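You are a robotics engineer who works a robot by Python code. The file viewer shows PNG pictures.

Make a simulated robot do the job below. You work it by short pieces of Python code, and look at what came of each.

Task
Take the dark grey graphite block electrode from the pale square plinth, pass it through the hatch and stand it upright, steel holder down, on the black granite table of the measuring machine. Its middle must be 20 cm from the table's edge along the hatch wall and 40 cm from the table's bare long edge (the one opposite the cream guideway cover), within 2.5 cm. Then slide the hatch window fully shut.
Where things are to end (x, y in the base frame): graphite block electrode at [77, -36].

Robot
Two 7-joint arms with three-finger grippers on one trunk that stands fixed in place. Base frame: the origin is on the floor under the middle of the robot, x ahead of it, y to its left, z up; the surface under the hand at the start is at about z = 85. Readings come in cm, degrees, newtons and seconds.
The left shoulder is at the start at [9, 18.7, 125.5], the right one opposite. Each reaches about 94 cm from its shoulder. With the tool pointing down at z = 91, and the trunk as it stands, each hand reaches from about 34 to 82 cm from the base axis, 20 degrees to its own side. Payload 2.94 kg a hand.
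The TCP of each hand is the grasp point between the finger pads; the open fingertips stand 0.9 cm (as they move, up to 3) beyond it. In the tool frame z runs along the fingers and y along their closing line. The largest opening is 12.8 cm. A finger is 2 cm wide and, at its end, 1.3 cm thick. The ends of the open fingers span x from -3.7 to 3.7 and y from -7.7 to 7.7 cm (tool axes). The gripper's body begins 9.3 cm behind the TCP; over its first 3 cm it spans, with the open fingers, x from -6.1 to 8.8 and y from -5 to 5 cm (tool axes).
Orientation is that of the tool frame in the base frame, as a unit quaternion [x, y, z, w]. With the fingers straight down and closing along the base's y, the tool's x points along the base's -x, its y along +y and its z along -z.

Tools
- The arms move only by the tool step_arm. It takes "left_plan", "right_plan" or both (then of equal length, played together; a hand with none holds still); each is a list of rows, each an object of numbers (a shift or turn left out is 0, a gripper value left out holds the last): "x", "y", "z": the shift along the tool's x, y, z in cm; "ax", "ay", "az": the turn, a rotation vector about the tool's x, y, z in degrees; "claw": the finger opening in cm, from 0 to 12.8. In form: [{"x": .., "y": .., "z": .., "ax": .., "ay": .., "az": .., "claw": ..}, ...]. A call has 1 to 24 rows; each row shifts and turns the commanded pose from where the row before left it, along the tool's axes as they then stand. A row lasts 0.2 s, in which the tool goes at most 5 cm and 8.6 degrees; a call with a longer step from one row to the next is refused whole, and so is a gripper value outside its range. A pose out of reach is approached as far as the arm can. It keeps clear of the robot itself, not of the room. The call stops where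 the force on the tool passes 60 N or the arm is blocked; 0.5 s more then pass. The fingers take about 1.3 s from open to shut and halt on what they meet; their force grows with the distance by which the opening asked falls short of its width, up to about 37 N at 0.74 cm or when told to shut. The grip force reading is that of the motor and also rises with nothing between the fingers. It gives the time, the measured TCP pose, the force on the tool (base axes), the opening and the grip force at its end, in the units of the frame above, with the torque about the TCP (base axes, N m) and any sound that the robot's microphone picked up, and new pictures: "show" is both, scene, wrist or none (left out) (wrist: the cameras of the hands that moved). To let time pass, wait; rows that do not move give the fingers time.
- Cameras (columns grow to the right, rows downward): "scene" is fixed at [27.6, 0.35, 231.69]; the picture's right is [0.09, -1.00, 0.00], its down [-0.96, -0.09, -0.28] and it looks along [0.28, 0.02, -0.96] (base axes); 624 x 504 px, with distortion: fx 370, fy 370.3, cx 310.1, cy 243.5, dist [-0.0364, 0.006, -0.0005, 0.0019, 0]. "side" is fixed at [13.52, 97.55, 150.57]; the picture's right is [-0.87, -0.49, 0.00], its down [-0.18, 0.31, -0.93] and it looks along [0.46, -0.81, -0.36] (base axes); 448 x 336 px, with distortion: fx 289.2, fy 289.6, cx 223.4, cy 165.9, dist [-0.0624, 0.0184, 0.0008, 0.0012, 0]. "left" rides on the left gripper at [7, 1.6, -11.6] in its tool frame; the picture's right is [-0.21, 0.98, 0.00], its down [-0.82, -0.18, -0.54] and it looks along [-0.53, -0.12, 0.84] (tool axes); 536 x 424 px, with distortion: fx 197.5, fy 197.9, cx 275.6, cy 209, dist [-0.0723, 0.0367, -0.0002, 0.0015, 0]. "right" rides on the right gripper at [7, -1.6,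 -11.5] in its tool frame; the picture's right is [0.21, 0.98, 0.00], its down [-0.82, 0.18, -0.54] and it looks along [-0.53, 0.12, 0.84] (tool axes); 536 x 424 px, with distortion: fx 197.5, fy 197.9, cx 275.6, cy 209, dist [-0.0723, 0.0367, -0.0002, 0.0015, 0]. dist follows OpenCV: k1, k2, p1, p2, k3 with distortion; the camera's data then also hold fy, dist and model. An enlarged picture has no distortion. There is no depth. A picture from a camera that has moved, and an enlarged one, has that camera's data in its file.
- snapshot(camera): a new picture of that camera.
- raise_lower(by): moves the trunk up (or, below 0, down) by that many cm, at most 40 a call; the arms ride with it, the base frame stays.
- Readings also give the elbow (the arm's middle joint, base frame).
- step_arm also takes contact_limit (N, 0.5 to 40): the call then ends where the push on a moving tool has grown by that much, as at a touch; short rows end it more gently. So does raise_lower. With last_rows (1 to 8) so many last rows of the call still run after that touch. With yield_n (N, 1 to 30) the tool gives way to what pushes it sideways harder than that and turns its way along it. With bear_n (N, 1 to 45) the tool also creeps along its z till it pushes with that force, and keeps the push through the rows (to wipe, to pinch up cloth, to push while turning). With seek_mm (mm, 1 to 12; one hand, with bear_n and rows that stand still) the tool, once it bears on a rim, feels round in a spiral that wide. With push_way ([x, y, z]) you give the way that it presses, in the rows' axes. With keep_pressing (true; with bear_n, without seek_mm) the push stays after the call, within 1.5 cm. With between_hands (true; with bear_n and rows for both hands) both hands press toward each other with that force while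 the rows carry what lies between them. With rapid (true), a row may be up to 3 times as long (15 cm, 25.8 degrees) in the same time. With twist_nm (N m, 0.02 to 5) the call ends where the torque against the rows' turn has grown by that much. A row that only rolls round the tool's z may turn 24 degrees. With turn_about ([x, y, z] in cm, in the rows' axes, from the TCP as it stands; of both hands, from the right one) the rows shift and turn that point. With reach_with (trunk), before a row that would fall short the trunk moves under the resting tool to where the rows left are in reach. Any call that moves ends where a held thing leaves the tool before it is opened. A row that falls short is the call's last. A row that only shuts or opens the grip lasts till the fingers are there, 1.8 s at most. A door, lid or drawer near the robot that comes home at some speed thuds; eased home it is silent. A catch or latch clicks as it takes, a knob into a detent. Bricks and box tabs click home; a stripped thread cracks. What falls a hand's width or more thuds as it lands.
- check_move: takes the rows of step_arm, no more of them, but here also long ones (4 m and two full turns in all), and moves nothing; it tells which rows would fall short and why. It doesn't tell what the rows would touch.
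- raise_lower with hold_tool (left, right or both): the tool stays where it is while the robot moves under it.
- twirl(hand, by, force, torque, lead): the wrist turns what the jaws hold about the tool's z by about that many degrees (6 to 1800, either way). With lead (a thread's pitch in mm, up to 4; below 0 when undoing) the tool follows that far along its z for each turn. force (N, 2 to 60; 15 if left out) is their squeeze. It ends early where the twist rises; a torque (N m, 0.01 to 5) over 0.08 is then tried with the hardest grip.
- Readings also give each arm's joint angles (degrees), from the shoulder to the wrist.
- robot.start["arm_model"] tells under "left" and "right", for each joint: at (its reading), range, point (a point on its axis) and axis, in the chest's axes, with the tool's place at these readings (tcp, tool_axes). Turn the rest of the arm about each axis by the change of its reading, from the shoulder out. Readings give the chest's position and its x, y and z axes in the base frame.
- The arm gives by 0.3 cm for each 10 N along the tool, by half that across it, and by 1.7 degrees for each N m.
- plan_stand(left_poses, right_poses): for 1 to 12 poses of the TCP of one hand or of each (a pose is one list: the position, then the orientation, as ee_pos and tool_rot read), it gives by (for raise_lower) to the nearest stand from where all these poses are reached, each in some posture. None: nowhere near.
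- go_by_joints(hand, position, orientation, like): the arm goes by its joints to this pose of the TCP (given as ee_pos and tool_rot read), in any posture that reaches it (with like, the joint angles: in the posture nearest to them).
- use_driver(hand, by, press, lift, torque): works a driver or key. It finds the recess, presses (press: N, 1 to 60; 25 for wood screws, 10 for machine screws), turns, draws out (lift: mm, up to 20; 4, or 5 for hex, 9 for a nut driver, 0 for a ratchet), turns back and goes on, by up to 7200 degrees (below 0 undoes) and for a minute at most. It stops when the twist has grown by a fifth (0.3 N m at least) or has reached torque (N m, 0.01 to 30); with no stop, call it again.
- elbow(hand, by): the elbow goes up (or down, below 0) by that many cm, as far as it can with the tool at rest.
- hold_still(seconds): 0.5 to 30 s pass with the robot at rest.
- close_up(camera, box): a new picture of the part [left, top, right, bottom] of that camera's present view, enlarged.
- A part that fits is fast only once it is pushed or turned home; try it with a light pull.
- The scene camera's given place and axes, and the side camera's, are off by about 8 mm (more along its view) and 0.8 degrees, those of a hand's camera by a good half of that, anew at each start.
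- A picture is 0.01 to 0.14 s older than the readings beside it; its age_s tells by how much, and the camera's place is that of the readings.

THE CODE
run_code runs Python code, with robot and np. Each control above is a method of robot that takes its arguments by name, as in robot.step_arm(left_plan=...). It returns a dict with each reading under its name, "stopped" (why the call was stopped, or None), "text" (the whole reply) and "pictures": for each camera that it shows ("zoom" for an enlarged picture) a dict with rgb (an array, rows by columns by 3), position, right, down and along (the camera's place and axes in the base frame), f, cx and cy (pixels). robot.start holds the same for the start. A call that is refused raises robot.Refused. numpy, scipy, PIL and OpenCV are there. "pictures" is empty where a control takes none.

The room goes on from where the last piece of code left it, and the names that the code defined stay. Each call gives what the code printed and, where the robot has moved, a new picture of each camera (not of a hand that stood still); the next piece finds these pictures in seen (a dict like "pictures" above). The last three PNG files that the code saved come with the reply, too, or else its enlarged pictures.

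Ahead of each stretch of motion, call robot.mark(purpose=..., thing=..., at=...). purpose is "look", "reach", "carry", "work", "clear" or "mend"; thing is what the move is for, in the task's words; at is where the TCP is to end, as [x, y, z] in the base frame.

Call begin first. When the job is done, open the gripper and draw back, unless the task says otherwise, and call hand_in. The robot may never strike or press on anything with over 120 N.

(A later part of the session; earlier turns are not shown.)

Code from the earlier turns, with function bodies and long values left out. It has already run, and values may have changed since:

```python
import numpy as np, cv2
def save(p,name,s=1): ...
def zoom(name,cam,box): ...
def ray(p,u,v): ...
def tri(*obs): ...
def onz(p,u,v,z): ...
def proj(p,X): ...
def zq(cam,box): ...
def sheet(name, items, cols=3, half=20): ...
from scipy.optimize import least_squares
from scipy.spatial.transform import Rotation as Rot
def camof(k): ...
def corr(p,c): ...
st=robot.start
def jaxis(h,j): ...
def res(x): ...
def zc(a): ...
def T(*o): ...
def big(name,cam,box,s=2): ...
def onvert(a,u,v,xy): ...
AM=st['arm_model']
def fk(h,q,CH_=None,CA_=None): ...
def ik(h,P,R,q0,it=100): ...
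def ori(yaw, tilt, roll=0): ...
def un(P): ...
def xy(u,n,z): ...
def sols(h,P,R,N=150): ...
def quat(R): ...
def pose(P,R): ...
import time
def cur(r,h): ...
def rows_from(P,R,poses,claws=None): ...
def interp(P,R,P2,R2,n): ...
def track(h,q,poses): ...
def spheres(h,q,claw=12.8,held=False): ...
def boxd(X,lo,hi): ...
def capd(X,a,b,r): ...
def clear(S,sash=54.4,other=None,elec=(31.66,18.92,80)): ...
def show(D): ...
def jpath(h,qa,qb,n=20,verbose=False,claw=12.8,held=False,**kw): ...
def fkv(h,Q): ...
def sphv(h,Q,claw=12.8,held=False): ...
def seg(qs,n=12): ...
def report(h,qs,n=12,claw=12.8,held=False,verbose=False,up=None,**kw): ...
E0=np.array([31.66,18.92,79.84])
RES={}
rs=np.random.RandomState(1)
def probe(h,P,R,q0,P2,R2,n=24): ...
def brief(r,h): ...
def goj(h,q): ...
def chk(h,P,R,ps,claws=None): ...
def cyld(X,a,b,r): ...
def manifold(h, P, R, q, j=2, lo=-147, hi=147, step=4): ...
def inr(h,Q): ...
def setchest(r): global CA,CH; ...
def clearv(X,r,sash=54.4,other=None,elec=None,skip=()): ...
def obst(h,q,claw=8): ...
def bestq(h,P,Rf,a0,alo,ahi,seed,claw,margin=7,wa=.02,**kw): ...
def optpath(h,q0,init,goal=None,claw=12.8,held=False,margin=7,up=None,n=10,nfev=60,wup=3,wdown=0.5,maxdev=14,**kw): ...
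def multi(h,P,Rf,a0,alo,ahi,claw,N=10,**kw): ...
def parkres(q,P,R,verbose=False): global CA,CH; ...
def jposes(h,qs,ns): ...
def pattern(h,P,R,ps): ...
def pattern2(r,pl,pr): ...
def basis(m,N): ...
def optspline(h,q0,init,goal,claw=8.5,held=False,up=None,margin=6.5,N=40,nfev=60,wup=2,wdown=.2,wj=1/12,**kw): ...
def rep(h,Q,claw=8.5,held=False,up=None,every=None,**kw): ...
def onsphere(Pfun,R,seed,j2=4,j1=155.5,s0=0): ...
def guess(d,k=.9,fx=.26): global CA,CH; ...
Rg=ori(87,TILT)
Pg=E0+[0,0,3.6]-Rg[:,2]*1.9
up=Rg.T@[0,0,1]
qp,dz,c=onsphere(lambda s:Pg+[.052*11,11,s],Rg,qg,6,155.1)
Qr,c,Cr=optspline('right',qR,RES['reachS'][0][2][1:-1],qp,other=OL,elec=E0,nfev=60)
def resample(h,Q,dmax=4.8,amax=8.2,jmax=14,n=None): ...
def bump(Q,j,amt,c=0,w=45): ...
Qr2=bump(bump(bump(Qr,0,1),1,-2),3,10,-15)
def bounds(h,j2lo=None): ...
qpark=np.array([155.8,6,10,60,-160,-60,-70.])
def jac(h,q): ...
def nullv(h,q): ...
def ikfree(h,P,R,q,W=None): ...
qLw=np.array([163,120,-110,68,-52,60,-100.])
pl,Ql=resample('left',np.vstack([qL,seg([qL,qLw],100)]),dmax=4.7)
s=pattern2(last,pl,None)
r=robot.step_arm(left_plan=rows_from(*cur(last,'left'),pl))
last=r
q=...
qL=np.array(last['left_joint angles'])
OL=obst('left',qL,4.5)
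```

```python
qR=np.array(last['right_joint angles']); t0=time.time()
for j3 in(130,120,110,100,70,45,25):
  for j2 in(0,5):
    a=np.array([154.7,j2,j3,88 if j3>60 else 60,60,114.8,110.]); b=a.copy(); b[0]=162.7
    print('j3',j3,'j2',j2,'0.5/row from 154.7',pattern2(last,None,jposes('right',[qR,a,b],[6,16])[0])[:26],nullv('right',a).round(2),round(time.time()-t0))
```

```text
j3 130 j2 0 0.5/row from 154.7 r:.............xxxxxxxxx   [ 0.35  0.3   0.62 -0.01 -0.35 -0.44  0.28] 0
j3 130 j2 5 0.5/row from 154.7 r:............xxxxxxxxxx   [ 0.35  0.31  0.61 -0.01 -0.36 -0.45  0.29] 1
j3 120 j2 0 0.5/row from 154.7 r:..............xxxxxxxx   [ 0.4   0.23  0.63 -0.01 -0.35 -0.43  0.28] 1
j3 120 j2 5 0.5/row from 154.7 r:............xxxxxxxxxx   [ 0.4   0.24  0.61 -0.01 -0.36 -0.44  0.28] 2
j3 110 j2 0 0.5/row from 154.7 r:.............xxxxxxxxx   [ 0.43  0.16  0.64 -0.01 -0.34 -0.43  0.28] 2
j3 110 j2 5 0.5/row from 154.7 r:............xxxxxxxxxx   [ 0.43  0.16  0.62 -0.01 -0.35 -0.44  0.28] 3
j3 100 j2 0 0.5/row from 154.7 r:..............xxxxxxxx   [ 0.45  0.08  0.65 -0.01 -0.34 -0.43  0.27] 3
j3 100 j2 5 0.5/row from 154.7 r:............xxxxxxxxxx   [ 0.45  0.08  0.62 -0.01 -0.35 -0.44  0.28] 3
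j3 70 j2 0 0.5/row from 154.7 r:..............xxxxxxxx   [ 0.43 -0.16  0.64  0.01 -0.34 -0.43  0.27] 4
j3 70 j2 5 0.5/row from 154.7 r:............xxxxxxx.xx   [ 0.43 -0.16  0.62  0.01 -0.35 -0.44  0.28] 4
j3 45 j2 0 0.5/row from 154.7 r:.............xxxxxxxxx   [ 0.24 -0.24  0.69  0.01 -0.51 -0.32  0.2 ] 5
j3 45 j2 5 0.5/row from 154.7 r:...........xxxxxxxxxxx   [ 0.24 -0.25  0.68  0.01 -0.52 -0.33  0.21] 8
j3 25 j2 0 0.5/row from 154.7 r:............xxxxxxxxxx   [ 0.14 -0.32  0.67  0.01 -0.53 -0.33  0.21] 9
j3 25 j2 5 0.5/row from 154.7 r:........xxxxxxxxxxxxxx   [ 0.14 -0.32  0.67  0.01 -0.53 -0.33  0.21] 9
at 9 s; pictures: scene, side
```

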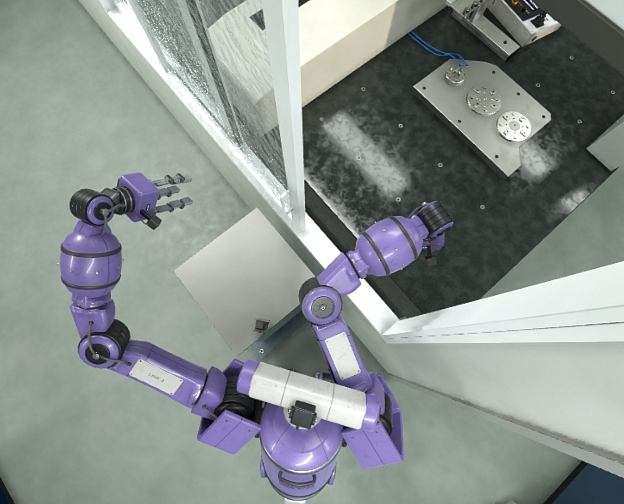

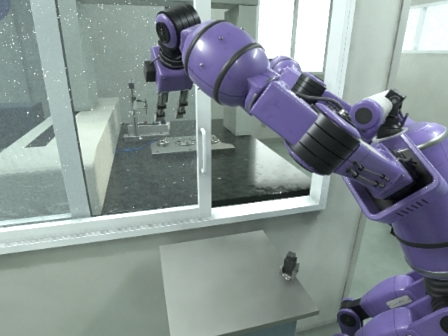

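```python
def bounds(h,j2lo=None):
    rg=np.array(AM[h]['range'],float); lo=rg[:,0]+8; hi=rg[:,1]-8; lo[3]=50; hi[3]=140; lo[2]=-142; hi[2]=142; lo[5]=-104; hi[5]=100; hi[6]=150
    if h=='right': lo[0],hi[0]=155.0,155.2; lo[1],hi[1]=2.5,5
    else: lo[0],hi[0]=157,167; lo[1]=45
    return lo,hi
qLw=np.array([160,120,-110,68,-52,60,-100.]); OL=obst('left',qLw,4.5)
ini=Cr[1:-1].copy(); ini[:,6]=np.minimum(ini[:,6],118)
Qr,c,Cr2=optspline('right',qR,ini,qp,other=OL,elec=E0,nfev=60)
Qr2=bump(Qr,0,.5); Qr2[:,1]=np.maximum(Qr2[:,1],np.minimum(2.8,.1+np.arange(400)*.2)); Qr2[:,6]-=8*np.sin(np.linspace(0,np.pi,400))
rep('right',Qr2,other=OL,elec=E0,every=40)
k=int(np.argmax(Qr2[:,2]<25)); rep('right',Qr2[:k],other=obst('left',qL,4.5))
for n in(20,21,22,19,23,24):
    pr,Qn=resample('right',Qr2[:k+1],n=n); s=pattern2(last,None,pr); print(n,s)
    if 'x' not in s: break
assert 'x' not in s
X,r_,P_,R_=sphv('right',Qr2[:k],8.5); D=clearv(X,r_,other=obst('left',qL,4.5),skip=('head','lintel')); assert min(v.min() for v in D.values())>4.5
robot.mark(purpose='reach',thing='graphite block electrode',at=[round(float(v),1) for v in Pg])
r=robot.step_arm(right_plan=rows_from(*cur(last,'right'),pr)); last=r; setchest(r); brief(r,'right'); print(Qn[-1])
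```

```text
len 202.0 turn 302 {'jamb': (6.5, 18), 'plinth': (6.3, 14), 'elec': (3.6, 12), 'other': (6.3, 16)}
    [155.   0. 110.  89.  59.  93. 126.] [ 58. -30. 122.] [ 0.01 -0.1  -1.  ]  {}
    [155.   3.  82.  71.  55.  99. 125.] [ 57. -35. 143.] [ 0.12 -0.52 -0.84]  {}
    [155.   3.  51.  59.  56. 100. 122.] [ 50. -30. 163.] [ 0.14 -0.87 -0.47]  {}
    [155.   3.  21.  53.  56. 100. 117.] [ 38. -19. 175.] [-0.05 -1.   -0.03]  {'jamb': 7.4}
    [155.   4. -10.  50.  52. 100. 113.] [ 26.  -3. 178.] [-0.42 -0.86  0.29]  {}
    [155.   5. -40.  50.  47. 100. 108.] [ 18.  15. 170.] [-0.77 -0.52  0.36]  {}
    [155.   5. -71.  51.  41.  99. 101.] [ 18.  30. 154.] [-0.97 -0.11  0.19]  {}
    [155.   5. -97.  56.  37.  89.  96.] [ 23.  38. 135.] [-0.97  0.23 -0.11]  {}
    [ 155.    5. -113.   70.   33.   65.   94.] [ 28.  41. 116.] [-0.77  0.46 -0.44]  {}
    [ 155.    5. -119.   91.   31.   27.   97.] [30. 38. 99.] [-0.41  0.57 -0.71]  {}
    [ 155.    6. -122.  114.   33.  -15.  102.] [32. 29. 89.] [ 0.03  0.5  -0.87]  {'plinth': 6.3, 'elec': 3.6, 'other': 7.1}
len 61.0 turn 83 {'jamb': (6.5, 18)}
20 r:....................
t 13.5 stopped None
  ee_pos [40.03, -20.25, 174.16]
  tool_rot [0.15, 0.72, -0.666, 0.129]
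  contact_force [0.4, 0.6, -0.1]
  ft_torque [-0.02, 0.02, -0.01]
  width 8.51
  finger_force 0.1
  joint angles [158.0, -0.2, 34.3, 52.2, 48.4, 96.9, 121.2]
  elbow [33.01, 0.21, 143.16]
  chest [5.39, -0.04, 120.19] {"right joints allow a turn about the tool's z of": [50.0, 0.0], 'stops so far': 3}
[155.37   3.13  24.54  53.29  56.46 100.   117.75]
at 14 s; pictures: scene, right, side
```

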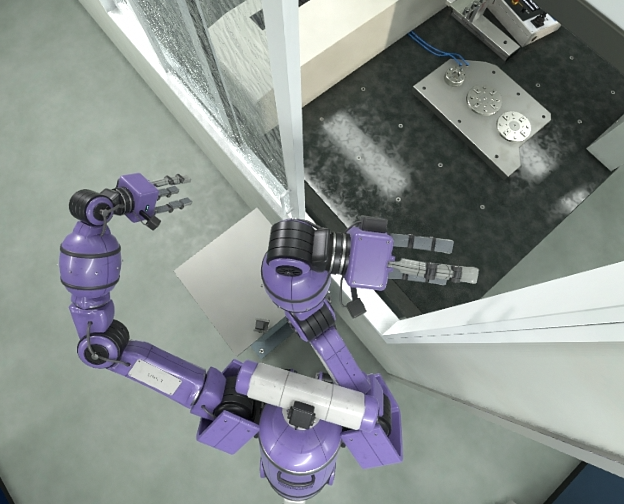

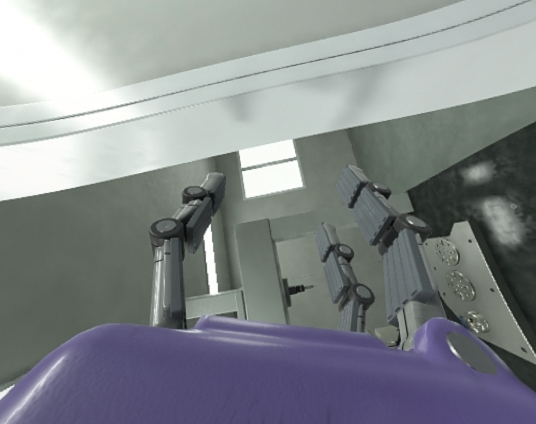

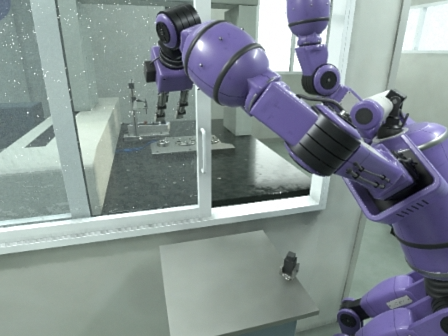

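```python
qR=np.array(last['right_joint angles']); qL=np.array(last['left_joint angles']); t0=time.time()
def bounds(h,j2lo=None):
    rg=np.array(AM[h]['range'],float); lo=rg[:,0]+8; hi=rg[:,1]-8; lo[3]=48; hi[3]=140; lo[2]=-142; hi[2]=142; lo[5]=-104; hi[5]=100; hi[6]=150
    if h=='right': lo[0],hi[0]=155.7,155.9; lo[1],hi[1]=2.5,6
    else: lo[0],hi[0]=157,167; lo[1]=45
    return lo,hi
qp,dz,c=onsphere(lambda s:Pg+[.052*9,9,s],Rg,qp,7,155.5); print(qp,dz)
qe=np.array([155.8,4,125,88,-105,-55,-30.])
for nm,ql in(('as is',qL),('opened',np.array([162,98,-108,42,-52,40,-90.]))):
    OL=obst('left',ql,4.5); out=[]
    for k in range(3):
        m=4; init=[qR+(qp-qR)*(i+1)/(m+1)+rs.randn(7)*[0,0,10,10,25,15,20]*(k>0) for i in range(m)]
        out.append(optspline('right',qR,init,qp,other=OL,elec=E0,nfev=40))
    out.sort(key=lambda a:a[1]); RES['r2',nm]=out[0]; print(nm,[round(o[1]) for o in out],round(time.time()-t0)); rep('right',out[0][0],other=OL,elec=E0,every=50)
    o=optspline('right',qp,RES['carryS'][0][2][1:-1],qe,other=OL,claw=5,held=True,up=up,nfev=50); RES['c2',nm]=o; rep('right',o[0],5,True,up,other=OL,every=50)
```

```text
[ 155.5     7.   -123.59  116.76   23.88  -15.76  111.31] 3.8782160618488053
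as is [287, 377, 397] 4
len 152.0 turn 251 {'jamb': (6.5, 18), 'plinth': (5.9, 14), 'elec': (3.0, 14), 'head': (8.1, 1), 'other': (-5.0, 14)}
    [158.  -0.  34.  52.  48.  97. 121.] [ 40. -20. 174.] [-0.01 -1.   -0.08]  {'jamb': 7.0}
    [156.   3.  10.  63.  66.  96. 114.] [ 32. -16. 178.] [ 0.05 -0.99  0.11]  {}
    [156.   3.  -6.  73.  74.  95. 112.] [ 24. -10. 179.] [ 0.04 -0.95  0.31]  {}
    [156.   4. -13.  77.  82.  94. 113.] [ 22.  -6. 180.] [ 0.08 -0.89  0.45]  {}
    [156.   4. -16.  75.  89.  93. 117.] [ 24.  -3. 182.] [ 0.12 -0.83  0.54]  {}
    [156.   5. -30.  69.  82.  92. 121.] [ 20.   6. 180.] [-0.18 -0.74  0.65]  {}
    [156.   5. -67.  64.  52.  89. 123.] [ 11.  29. 158.] [-0.9  -0.19  0.38]  {'other': 5.2}
    [ 156.    6. -109.   74.   19.   64.  121.] [ 25.  38. 113.] [-0.75  0.33 -0.57]  {}
    [ 156.    7. -124.  117.   24.  -16.  111.] [32. 27. 89.] [ 0.03  0.5  -0.87]  {'plinth': 5.9, 'elec': 3.0, 'other': 7.4}
len 195.0 turn 253 {'sash': (5.5, 19), 'plinth': (2.4, 19), 'head': (8.4, 1), 'other': (1.6, 16)}
    [ 156.    7. -124.  117.   24.  -16.  111.] [32. 27. 89.] [ 0.03  0.5  -0.87] tilt 0 {'plinth': 2.4, 'other': 7.4}
    [ 156.    6. -114.   99.   75.  -43.   94.] [46. 31. 96.] [ 0.49  0.28 -0.82] tilt 9 {}
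    [156.   6. -99.  76.  98. -76.  87.] [ 51.  32. 110.] [ 0.53 -0.05 -0.85] tilt 10 {}
    [156.   6. -67.  62.  91. -94.  80.] [ 45.  37. 128.] [ 0.45  0.16 -0.88] tilt 4 {'other': 3.6}
    [ 156.    6.  -26.   60.   62. -101.   59.] [ 42.  36. 152.] [ 0.5   0.57 -0.65] tilt 24 {'other': 1.8}
    [ 156.    5.   12.   65.   21. -104.   18.] [ 48.  21. 171.] [ 0.7   0.68 -0.21] tilt 48 {}
    [ 156.    4.   48.   70.  -29. -104.  -19.] [ 62.  -5. 169.] [ 0.92  0.33 -0.22] tilt 47 {'sash': 7.3}
    [156.   3.  84.  70. -80. -98. -30.] [ 71. -22. 146.] [ 0.67  0.   -0.74] tilt 13 {}
    [ 156.    4.  125.   88. -105.  -55.  -30.] [ 73. -33. 118.] [ 0.48 -0.23 -0.85] tilt 2 {}
opened [260, 346, 380] 8
len 151.0 turn 252 {'jamb': (6.4, 14), 'lintel': (8.5, 18), 'plinth': (5.9, 14), 'elec': (3.0, 14), 'head': (7.7, 1), 'other': (-5.2, 17)}
    [158.  -0.  34.  52.  48.  97. 121.] [ 40. -20. 174.] [-0.01 -1.   -0.08]  {'jamb': 7.0}
    [156.   3.  24.  53.  51.  95. 119.] [ 37. -20. 177.] [-0.09 -1.    0.02]  {'jamb': 6.6}
    [156.   4.  21.  51.  45.  94. 117.] [ 34. -19. 178.] [-0.25 -0.97  0.08]  {'jamb': 6.4}
    [156.   5.  19.  50.  47.  94. 116.] [ 35. -18. 179.] [-0.24 -0.96  0.12]  {'jamb': 6.6}
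    [156.   5.  12.  51.  60.  93. 114.] [ 36. -16. 180.] [-0.1  -0.98  0.18]  {}
    [156.   6. -10.  55.  66.  93. 106.] [ 28.  -5. 182.] [-0.23 -0.89  0.4 ]  {}
    [156.   6. -54.  62.  47.  91.  88.] [ 11.  23. 164.] [-0.87 -0.34  0.36]  {}
    [ 156.    6. -103.   79.   21.   65.   80.] [ 18.  38. 116.] [-0.85  0.26 -0.47]  {'other': 3.3}
    [ 156.    7. -124.  117.   24.  -16.  111.] [32. 27. 89.] [ 0.03  0.5  -0.87]  {'plinth': 5.9, 'elec': 3.0, 'other': 7.5}
len 190.0 turn 178 {'sash': (5.6, 19), 'plinth': (2.4, 19), 'head': (8.4, 1), 'other': (7.2, 6)}
    [ 156.    7. -124.  117.   24.  -16.  111.] [32. 27. 89.] [ 0.03  0.5  -0.87] tilt 0 {'plinth': 2.4, 'other': 7.5}
    [ 156.    6. -114.   98.   70.  -31.   87.] [43. 36. 97.] [ 0.36  0.47 -0.81] tilt 7 {}
    [156.   6. -97.  75.  93. -55.  67.] [ 49.  41. 112.] [ 0.5   0.35 -0.8 ] tilt 8 {}
    [156.   6. -71.  60.  87. -79.  57.] [ 48.  42. 130.] [ 0.52  0.36 -0.78] tilt 9 {}
    [156.   5. -37.  55.  57. -96.  45.] [ 48.  37. 149.] [ 0.67  0.45 -0.6 ] tilt 24 {}
    [ 156.    4.   -1.   60.   10. -103.   21.] [ 52.  21. 169.] [ 0.89  0.39 -0.23] tilt 47 {}
    [ 156.    3.   39.   67.  -42. -104.   -7.] [ 61.  -7. 170.] [ 0.96  0.03 -0.26] tilt 45 {}
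    [156.   3.  81.  72. -83. -98. -26.] [ 69. -24. 147.] [ 0.67 -0.08 -0.74] tilt 14 {}
    [ 156.    4.  125.   88. -105.  -55.  -30.] [ 73. -33. 118.] [ 0.48 -0.23 -0.85] tilt 2 {}
at 14 s; pictures: none, as the robot has not moved
```

```python
qLw=np.array([165,97,-112,44,-50,35,-80.]); OL=obst('left',qLw,4.5)
o=optspline('right',qp,RES['c2','opened'][2][1:-1],qe,other=OL,claw=5,held=True,up=up,nfev=50); RES['c3']=o; rep('right',o[0],5,True,up,other=OL)
out=[]
for init in ([[156,3,10,55,50,50,100],[156,4,-30,55,60,-40,70],[156,6,-80,62,85,-70,60],[156,6,-112,95,70,-35,85]],[[156,3,0,55,50,70,100],[156,4,-45,50,60,10,70],[156,6,-90,60,70,-30,70],[156,6,-112,90,60,-25,90]]):
    out.append(optspline('right',qR,init,qp,other=OL,elec=E0,nfev=60,N=60)); print(round(out[-1][1])); rep('right',out[-1][0],other=OL,elec=E0,every=50)
RES['r3']=out
Qw=np.vstack([qL,seg([qL,qLw],100)]); rep('left',Qw,4.5,every=50)
pl,Ql=resample('left',Qw,dmax=3.5,amax=7); q=qL.copy()
for p,R_ in pl: q=ikfree('left',p,R_,q); print(q.round(0))
print(pattern2(last,pl,None))
for d in(10,17): guess(d); rep('left',qLw[None],4.5,every=1)
setchest(last)
```

```text
len 190.0 turn 178 {'sash': (5.6, 19), 'plinth': (2.4, 19), 'head': (8.4, 1), 'other': (7.3, 6)}
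29
len 187.0 turn 318 {'jamb': (7.0, 18), 'lintel': (6.7, 16), 'plinth': (5.9, 14), 'elec': (3.0, 14), 'head': (8.4, 1), 'other': (6.2, 14)}
    [158.  -0.  34.  52.  48.  97. 121.] [ 40. -20. 174.] [-0.01 -1.   -0.08]  {'jamb': 7.0}
    [156.   3.  15.  49.  44.  60. 108.] [ 34.  -7. 192.] [-0.22 -0.67  0.71]  {}
    [156.   4.   4.  49.  35.  17. 102.] [ 35.  15. 197.] [-0.13  0.13  0.98]  {}
    [156.   5. -13.  49.  31. -21. 100.] [ 42.  34. 187.] [0.25 0.7  0.67]  {}
    [156.   6. -41.  51.  36. -46. 101.] [ 50.  45. 167.] [0.6  0.77 0.19]  {}
    [156.   6. -71.  59.  43. -54. 104.] [ 55.  48. 147.] [ 0.77  0.63 -0.07]  {'other': 6.4}
    [156.   6. -96.  74.  46. -45. 107.] [ 54.  49. 126.] [ 0.7   0.67 -0.27]  {}
    [ 156.    6. -113.   95.   40.  -27.  110.] [ 45.  42. 103.] [ 0.38  0.69 -0.61]  {}
    [ 156.    7. -124.  117.   24.  -16.  111.] [32. 27. 89.] [ 0.03  0.5  -0.87]  {'plinth': 5.9, 'elec': 3.0}
29
len 187.0 turn 317 {'jamb': (7.0, 18), 'lintel': (7.4, 18), 'plinth': (5.9, 14), 'elec': (3.0, 14), 'head': (8.5, 1), 'other': (6.3, 14)}
    [158.  -0.  34.  52.  48.  97. 121.] [ 40. -20. 174.] [-0.01 -1.   -0.08]  {'jamb': 7.0}
    [156.   2.  14.  49.  44.  63. 106.] [ 33.  -7. 191.] [-0.25 -0.69  0.67]  {}
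    [156.   4.   3.  49.  34.  19.  99.] [ 34.  15. 197.] [-0.17  0.1   0.98]  {}
    [156.   5. -13.  49.  29. -20.  97.] [ 42.  34. 187.] [0.24 0.69 0.68]  {}
    [156.   6. -41.  52.  33. -46. 100.] [ 50.  45. 167.] [0.61 0.76 0.22]  {}
    [156.   6. -72.  60.  40. -55. 104.] [ 55.  48. 147.] [ 0.78  0.62 -0.04]  {'other': 6.5}
    [156.   6. -97.  75.  43. -45. 108.] [ 54.  49. 126.] [ 0.7   0.67 -0.24]  {}
    [ 156.    6. -113.   95.   38.  -27.  111.] [ 45.  42. 103.] [ 0.37  0.7  -0.61]  {}
    [ 156.    7. -124.  117.   24.  -16.  111.] [32. 27. 89.] [ 0.03  0.5  -0.87]  {'plinth': 5.9, 'elec': 3.0}
len 35.0 turn 82 {}
    [ 161.   97. -102.   71.  -53.   82. -114.] [ 63.  39. 138.] [ 0.54 -0.45 -0.71]  {}
    [ 163.   97. -107.   57.  -51.   59.  -97.] [ 70.  50. 147.] [ 0.89 -0.3  -0.35]  {}
    [ 165.   97. -112.   44.  -50.   35.  -80.] [ 70.  67. 155.] [1.   0.08 0.03]  {}
[ 161.   97. -102.   69.  -53.   78. -111.]
[ 160.   97. -102.   66.  -53.   75. -108.]
[ 160.   97. -102.   64.  -53.   71. -105.]
[ 160.   97. -102.   62.  -53.   67. -102.]
[ 159.   97. -102.   60.  -53.   63.  -99.]
[ 159.   97. -102.   58.  -53.   60.  -96.]
[ 159.   97. -102.   55.  -53.   56.  -93.]
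[ 159.   97. -102.   53.  -54.   52.  -90.]
[ 159.   97. -102.   51.  -54.   48.  -87.]
[ 159.   97. -102.   49.  -54.   44.  -84.]
[ 159.   97. -102.   46.  -54.   40.  -81.]
[ 159.   97. -102.   44.  -55.   36.  -78.]
l:............
len 0.0 turn 0 {}
    [ 165.   97. -112.   44.  -50.   35.  -80.] [ 75.  67. 141.] [ 0.99  0.08 -0.08]  {}
len 0.0 turn 0 {}
    [ 165.   97. -112.   44.  -50.   35.  -80.] [ 80.  67. 126.] [ 0.98  0.08 -0.19]  {}
at 14 s; pictures: scene, side
```

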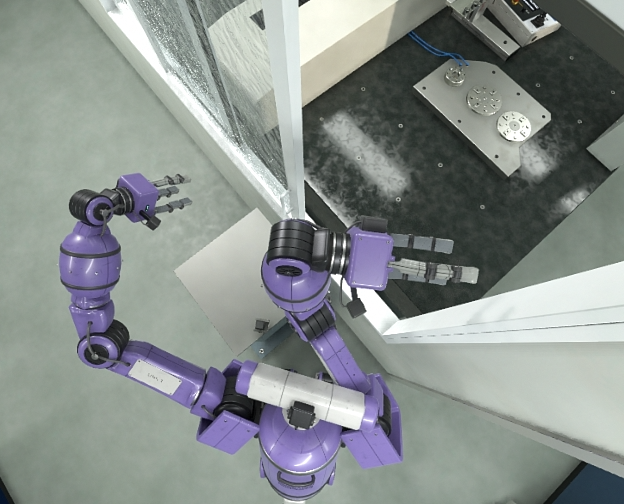

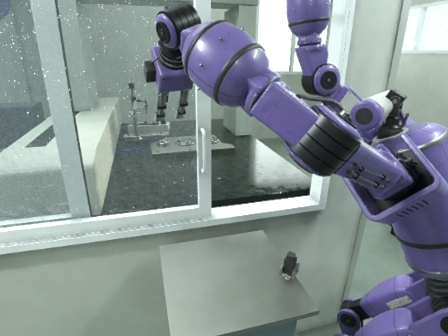

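```python
robot.mark(purpose='clear',thing='graphite block electrode',at=[round(float(v),1) for v in pl[-1][0]])
r=robot.step_arm(left_plan=rows_from(*cur(last,'left'),pl)); last=r; setchest(r); brief(r,'left')
qR=np.array(last['right_joint angles']); qL=np.array(last['left_joint angles']); OL=obst('left',qL,4.5)
Qr3=RES['r3'][1][0]; rep('right',Qr3,other=OL,elec=E0)
pr,Qn=resample('right',Qr3,dmax=4.2,amax=7.5); print(len(pr),pattern2(last,None,pr[:24]))
k=resample('right',Qr3,n=24)[0]; print(pattern2(last,None,k))
```

```text
t 14.1 stopped stopped in row 1 (left hand): the arm was blocked (arm near the robot's body); the commanded pose is now the measured one
  ee_pos [63.35, 38.53, 138.27]
  tool_rot [-0.426, 0.821, -0.349, 0.147]
  contact_force [0.1, -0.4, -0.2]
  ft_torque [0.0, 0.01, -0.02]
  width 4.49
  finger_force 0.0
  joint angles [160.6, 96.7, -102.1, 70.8, -52.8, 82.1, -113.5]
  elbow [21.88, 49.47, 136.94]
  chest [5.4, -0.05, 120.19] {"left joints allow a turn about the tool's z of": [0.0, -280.0], 'stops so far': 4, 'stopped in row 1 (left hand)': "the arm was blocked (arm near the robot's body); the commanded pose is now the measured one"}
len 187.0 turn 317 {'jamb': (7.0, 18), 'lintel': (7.4, 18), 'plinth': (5.9, 14), 'elec': (3.0, 14), 'head': (8.5, 1), 'other': (-4.7, 14)}
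49 r:........................
r:.......xxxxxxxxxxxxxxxxx  meet the robot's body short by 5.3 cm and 11.0 degrees
at 14 s; pictures: scene, side
```

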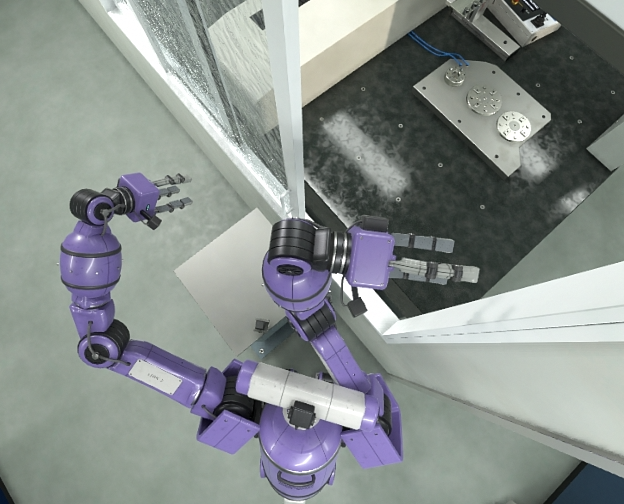

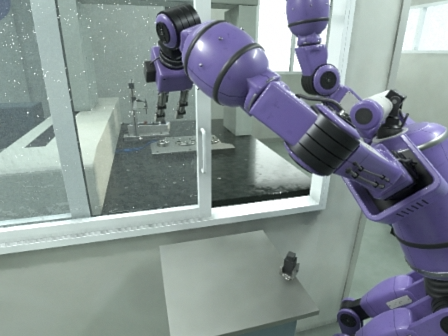

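```python
for j2 in(70,85):
    a=np.array([166,j2,-146.5,90,-60,50,-110.]); b=a.copy(); b[0]=146
    print('left j2',j2,'1/row from 166',pattern2(last,jposes('left',[qL,a,b],[4,20])[0],None))
P,R=cur(last,'left')
for sg in(1,-1):
    print(sg,pattern2(last,[(P,R@Rot.from_euler('z',sg*k*2,degrees=True).as_matrix()) for k in range(1,21)],None))
a=np.array([158,1,0,55,48,90,110.]); b=a.copy(); b[0]=150
print('right 0.5/row from 158',pattern2(last,None,jposes('right',[qR,a,b],[6,16])[0]))
b[0]=162; print('right up 0.5/row from 158',pattern2(last,None,jposes('right',[qR,a,b],[6,8])[0]))
print(robot.check_move(left_plan=[{}],right_plan=[{}])['text'])
```

```text
left j2 70 1/row from 166 l:.........xxxxxxxxxxxxxxx  meet the robot's body short by 0.9 cm and 1.0 degrees
left j2 85 1/row from 166 l:.........xxxxxxxxxxxxxxx  meet the robot's body short by 1.0 cm and 1.0 degrees
1 l:....................
-1 l:....................
right 0.5/row from 158 r:..........xxxxxxxxxxxx  meet the robot's body short by 0.5 cm and 0.0 degrees
right up 0.5/row from 158 r:......xxxxxxxx  meet the robot's body short by 0.4 cm and 0.0 degrees
every row is in reach
at 14 s; pictures: scene, side
```

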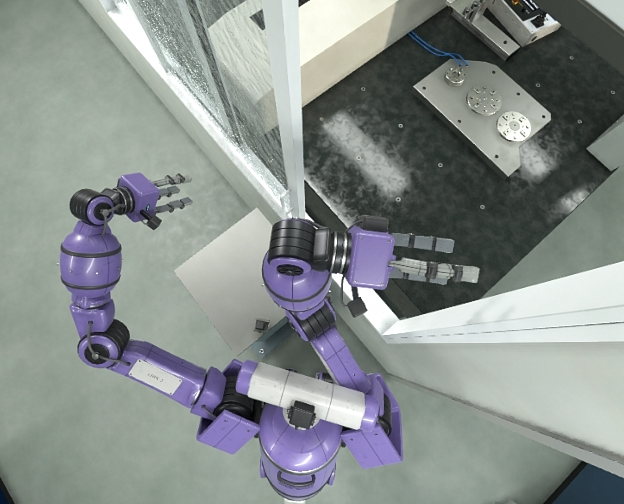

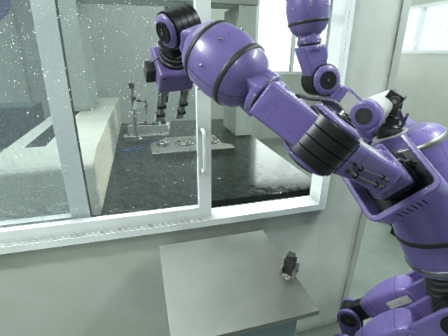

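```python
_b=bounds
def bounds(h,j2lo=None):
    rg=np.array(AM[h]['range'],float); lo=rg[:,0]+5; hi=rg[:,1]-5; lo[3]=48; hi[3]=141; lo[2]=-145; hi[2]=145; lo[5]=-110; hi[5]=110
    if h=='right': lo[0],hi[0]=156.4,156.6; lo[1],hi[1]=1,8
    else: lo[0],hi[0]=163,169; lo[1]=40
    return lo,hi
for d in(-3,0,3):
    guess(d); print('right d',d); q=np.array([156.5,4,-115,95,100,-100,0.])
    for u in np.linspace(57.8,7.1,6):
        y0=-25-62*(57.8-u)/50.7; lo,hi=bounds('right')
        def f(x):
            p,R_,_=fkv('right',x); R_=R_[0]; b=un(p[0]+R_[:,2]*1.9)
            return np.r_[(b[:2]-[u,40.1])*5,max(abs(b[2]-116)-3,0)*3,(b[2]-116)*.05,R_[2,1]*60,R_[2,2]*2,(np.degrees(np.arctan2(R_[1,2],R_[0,2]))+45)*.01]
        s=least_squares(f,np.clip(q,lo+.01,hi-.01),bounds=(lo,hi),x_scale=30); q=s.x; X,r_,p,R_=sphv('right',q,1.3); D=clearv(X,r_,sash=u-3.4,skip=('handle',)); D['head']=D['head'][:,4:]
        print('  ',round(u),q.round(0),un(p[0]+R_[0][:,2]*1.9).round(1),'yaw',round(np.degrees(np.arctan2(R_[0][1,2],R_[0][0,2]))),'z',R_[0][2].round(2),{k:(round(float(v.min()),1),int(v.argmin())) for k,v in D.items() if v.min()<7})
for d in(5,8):
    guess(d); print('left d',d); q=np.array([165,80,-135,110,-95,-25,15.])
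    for u in (57.8,32,19,7.1):
        y0=-50-42*(57.8-u)/50.7
        q,a=bestq('left',xy(u,40.1,118 if u>40 else 114)-ori(y0,85)[:,2]*1.9,lambda y,t:ori(y,t,180),[y0,85],[-98,65],[-20,110],q,1.3,other=obst('right',qpark),skip=('handle','sash','jamb'),wa=.05)
setchest(last)
```

```text
right d -3
   58 [ 156.    1. -138.   91.   63.  -78.  -33.] [ 57.8  40.1 119. ] yaw -16 z [ 1.    0.   -0.05] {'sash': (2.8, 14)}
   48 [ 156.    1. -134.   98.   76.  -94.  -28.] [ 47.7  40.1 117.7] yaw -32 z [ 1.    0.   -0.03] {'sash': (3.4, 14)}
   38 [ 156.    1. -133.  107.   88. -102.  -18.] [ 37.5  40.1 116.1] yaw -45 z [ 1.  0. -0.] {'sash': (3.8, 14)}
   27 [ 157.    6. -131.  126.   90. -106.   -2.] [ 27.4  40.1 116. ] yaw -45 z [ 1. -0.  0.] {'sash': (3.8, 18)}
   17 [ 157.    6. -131.  141.   98. -105.   15.] [ 17.2  40.1 115.9] yaw -47 z [ 1. -0.  0.] {'sash': (3.7, 18), 'torso': (6.8, 6)}
   7 [ 157.    1. -138.  141.  116.  -92.   19.] [  7.1  40.1 114.5] yaw -69 z [ 1.   -0.    0.02] {'jamb': (3.3, 16), 'sash': (3.1, 18)}
right d 0
   58 [ 156.    1. -134.   84.   68.  -87.  -41.] [ 57.8  40.1 117.8] yaw -25 z [ 1.    0.   -0.03] {'sash': (3.2, 14)}
   48 [ 156.    1. -132.   90.   81. -102.  -34.] [ 47.7  40.1 116.4] yaw -42 z [ 1.    0.   -0.01] {'sash': (3.7, 14)}
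   38 [ 157.    8. -128.  109.   84. -110.  -20.] [ 37.5  40.1 115.2] yaw -45 z [ 1. -0. -0.] {'sash': (3.8, 14)}
   27 [ 157.    8. -130.  116.  101. -110.   -7.] [ 27.4  40.1 113. ] yaw -59 z [ 1.   -0.   -0.02] {'sash': (3.4, 18)}
   17 [ 157.    8. -129.  141.  100. -110.   16.] [ 17.2  40.1 113.5] yaw -49 z [ 1.   -0.    0.03] {'sash': (3.7, 18), 'torso': (6.8, 6)}
   7 [ 157.    8. -135.  141.  118. -100.   20.] [  7.1  40.1 113. ] yaw -72 z [ 1.   -0.    0.05] {'jamb': (3.4, 16), 'sash': (3.0, 18)}
right d 3
   58 [ 156.    1. -130.   76.   71.  -96.  -48.] [ 57.8  40.1 116.8] yaw -33 z [ 1.    0.   -0.01] {'sash': (3.4, 14)}
   48 [ 157.    6. -126.   89.   78. -110.  -37.] [ 47.7  40.1 115.5] yaw -44 z [ 1. -0. -0.] {'sash': (3.8, 14)}
   38 [ 157.    8. -145.   60.  144. -110.  -30.] [ 37.8  40.3 111.5] yaw -109 z [ 0.8 -0.  -0.6] {'sash': (1.5, 18)}
   27 [ 157.    8. -145.   84.  137. -110.  -19.] [ 27.5  40.6 108.7] yaw -105 z [ 0.96 -0.   -0.26] {'sash': (1.4, 18)}
   17 [ 157.    1. -145.  114.  125. -110.   -1.] [ 16.9  40.6 109.9] yaw -85 z [ 0.98 -0.    0.21] {'sash': (2.1, 18)}
   7 [ 157.    8. -137.  141.  122. -108.   23.] [  7.1  40.1 113. ] yaw -73 z [ 0.98 -0.    0.21] {'jamb': (2.9, 16), 'sash': (3.0, 18)}
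left d 5
[ 68.  14. 118.] [-42.  68.] [ 163.   91. -135.  114.  -65.    6.   -4.] err 0.0 el [ 25.  48. 135.] {}
[ 50.  -4. 114.] [-78.  65.] [ 163.   79. -134.  129.   31.   13. -107.] err 0.0 el [ 30.  43. 139.] {}
[ 42. -13. 114.] [-98.  73.] [ 163.   61. -136.  130.   68.   32. -147.] err 0.0 el [ 35.  34. 143.] {'other': (6.6, 12)}
[ 33. -21. 114.] [-98.  67.] [ 163.   51. -120.  135.  100.   17. -167.] err 0.4 el [ 36.  27. 144.] {'head': (6.8, 2), 'other': (0.3, 6)}
left d 8
[ 68.  14. 118.] [-45.  78.] [ 163.   96. -131.  116. -144.   -3.   71.] err 0.0 el [ 25.  50. 130.] {}
[ 50.  -4. 114.] [-82.  75.] [ 163.   83. -132.  128. -139.  -21.   60.] err 0.0 el [ 30.  45. 134.] {'other': (6.9, 12)}
[ 42. -13. 114.] [-98.  95.] [ 163.   55. -145.  130.  -96.  -61.   12.] err 0.0 el [ 38.  30. 139.] {'head': (8.0, 0), 'other': (6.1, 12)}
[ 33. -21. 114.] [-98.  97.] [ 163.   40. -135.  138.  -72.  -64.   -6.] err 0.2 el [ 40.  21. 139.] {'head': (4.3, 2), 'other': (2.6, 12)}
at 14 s; pictures: none, as the robot has not moved
```

```python
bounds=_b
qL=np.array(last['left_joint angles'])
qLw=np.array([167,104,-94,48,-52,40,-105.]); Qw=np.vstack([qL,seg([qL,qLw],100)]); rep('left',Qw,4.5,every=50)
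pl,Ql=resample('left',Qw,dmax=3.8,amax=7); q=qL.copy(); js=[q[0]]
for p,R_ in pl: q=ikfree('left',p,R_,q); js.append(q[0])
print(np.round(js,1),q.round(0)); OL=obst('left',q,4.5); rep('right',Qr3,other=OL,elec=E0); rep('right',RES['c3'][0],5,True,up,other=OL)
s=pattern2(last,pl,None); print(s)
assert 'x' not in s and np.diff(js).min()>0.1 and js[-1]<169.5
robot.mark(purpose='clear',thing='graphite block electrode',at=[round(float(v),1) for v in pl[-1][0]])
r=robot.step_arm(left_plan=rows_from(*cur(last,'left'),pl)); last=r; setchest(r); brief(r,'left')
```

```text
len 40.0 turn 75 {}
    [ 161.   97. -102.   71.  -53.   82. -114.] [ 63.  39. 138.] [ 0.54 -0.45 -0.71]  {}
    [ 164.  100.  -98.   59.  -52.   61. -109.] [ 66.  50. 152.] [ 0.9  -0.36 -0.24]  {}
    [ 167.  104.  -94.   48.  -52.   40. -105.] [ 61.  67. 164.] [ 0.97 -0.03  0.26]  {}
[160.6 161.1 161.5 162.  162.5 162.9 163.4 163.9 164.4 164.9 165.4 165.9
 166.4] [ 166.  104.  -93.   48.  -52.   40. -105.]
len 187.0 turn 317 {'jamb': (7.0, 18), 'lintel': (7.4, 18), 'plinth': (5.9, 14), 'elec': (3.0, 14), 'head': (8.5, 1), 'other': (4.8, 14)}
len 190.0 turn 178 {'sash': (5.6, 19), 'plinth': (2.4, 19), 'head': (8.4, 1), 'other': (7.3, 6)}
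l:............
t 15.0 stopped stopped in row 3 (left hand): the arm was blocked (arm near the robot's body); the commanded pose is now the measured one
  ee_pos [63.87, 39.58, 139.75]
  tool_rot [-0.434, 0.804, -0.371, 0.165]
  contact_force [0.4, 0.2, 0.7]
  ft_torque [0.0, -0.01, 0.0]
  width 4.49
  finger_force 0.0
  joint angles [159.8, 97.2, -100.0, 69.4, -53.1, 80.4, -113.0]
  elbow [21.9, 49.8, 137.13]
  chest [5.42, -0.07, 120.19] {"left joints allow a turn about the tool's z of": [0.0, -280.0], 'stops so far': 5, 'stopped in row 3 (left hand)': "the arm was blocked (arm near the robot's body); the commanded pose is now the measured one"}
at 15 s; pictures: scene, left, side
```

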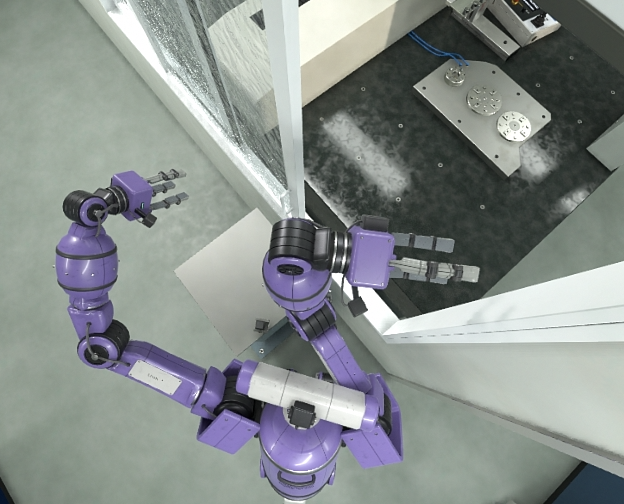

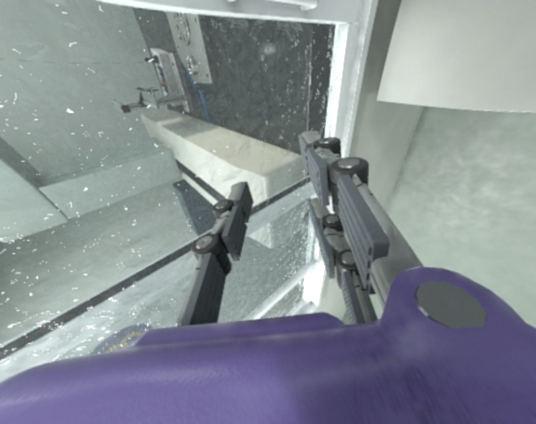

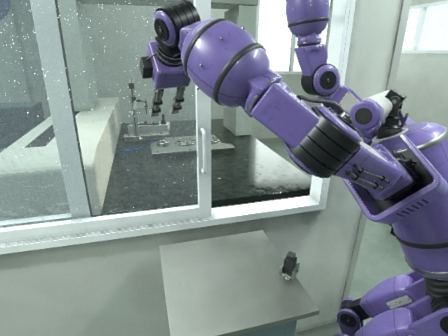

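```python
qL=np.array(last['left_joint angles'])
M=manifold('left',*cur(last,'left'),qL,lo=-116,hi=-99,step=4)
zs=np.array([fk('left',q)[2][3][2] for q in M])-fk('left',qL)[2][3][2]; print(M.round(1),zs)
by=float(np.interp(168.5,M[::-1,0],zs[::-1])); print(by)
robot.mark(purpose='mend',thing='left arm',at=last['left_ee_pos'])
try:
    r=robot.elbow(hand='left',by=round(by+.2,1)); brief(r,'left'); last=r; setchest(r)
except robot.Refused as e: print('refused',e)
```

```text
[[ 171.7   96.4 -116.    69.3  -49.1   77.9 -115.1]
 [ 168.8   96.7 -112.    69.4  -50.1   78.5 -114.6]
 [ 165.8   97.  -108.    69.4  -51.2   79.1 -114.1]
 [ 162.8   97.2 -104.    69.5  -52.2   79.8 -113.6]
 [ 159.    97.4  -99.    69.5  -53.3   80.5 -113. ]] [ 1.33  0.97  0.62  0.28 -0.13]
0.93803518772632
t 16.0 stopped None
  ee_pos [63.75, 39.53, 139.83]
  tool_rot [-0.433, 0.804, -0.372, 0.165]
  contact_force [0.6, -0.7, 0.2]
  ft_torque [0.01, 0.01, -0.01]
  width 4.49
  finger_force 0.0
  joint angles [165.8, 96.9, -108.2, 69.5, -51.0, 79.0, -114.0]
  elbow [21.01, 49.9, 137.43]
  chest [5.41, -0.12, 120.27] {'the right upper arm leant on something, up to 4 N': '', 'stops so far': 5}
at 16 s; pictures: scene, side
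```

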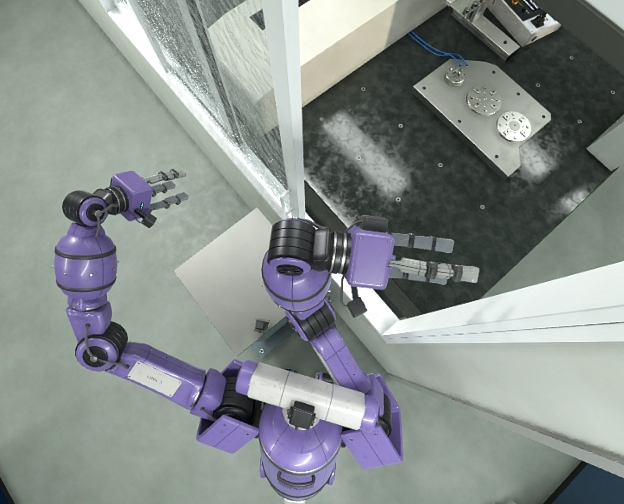

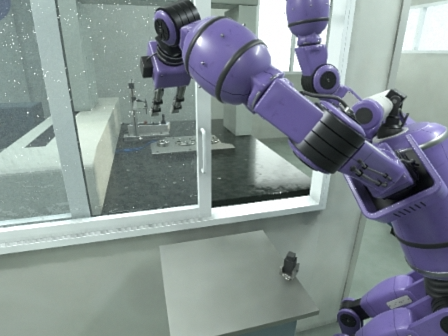

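```python
print(last['text'])
big('sh_scene','scene',[280,290,420,460],2)
big('sh_side','side',[310,20,430,130],3)
```

```text
t: 16.0
left_ee_pos: [63.75, 39.53, 139.83]
left_tool_rot: [-0.433, 0.804, -0.372, 0.165]
left_contact_force: [0.6, -0.7, 0.2]
left_ft_torque: [0.01, 0.01, -0.01]
left_width: 4.49
left_finger_force: 0.0
left_joint angles: [165.8, 96.9, -108.2, 69.5, -51.0, 79.0, -114.0]
left_elbow: [21.01, 49.9, 137.43]
right_ee_pos: [40.1, -20.29, 173.96]
right_tool_rot: [0.149, 0.72, -0.666, 0.129]
right_contact_force: [-0.6, 0.5, 0.5]
right_ft_torque: [0.03, 0.02, 0.01]
right_width: 8.51
right_finger_force: 0.1
right_joint angles: [157.7, -0.3, 34.3, 52.5, 48.4, 96.8, 121.1]
right_elbow: [33.11, 0.33, 143.03]
the right upper arm leant on something, up to 4 N
trunk travel left (down, up): [-41.0, 13.7]
chest position: [5.41, -0.12, 120.27]
chest axes: [[0.8826, 0.0, -0.4701], [0.0, 1.0, 0.0001], [0.4701, 0.0, 0.8826]]
stops so far: 5
at 16 s; pictures: sh_scene.png, sh_side.png
```

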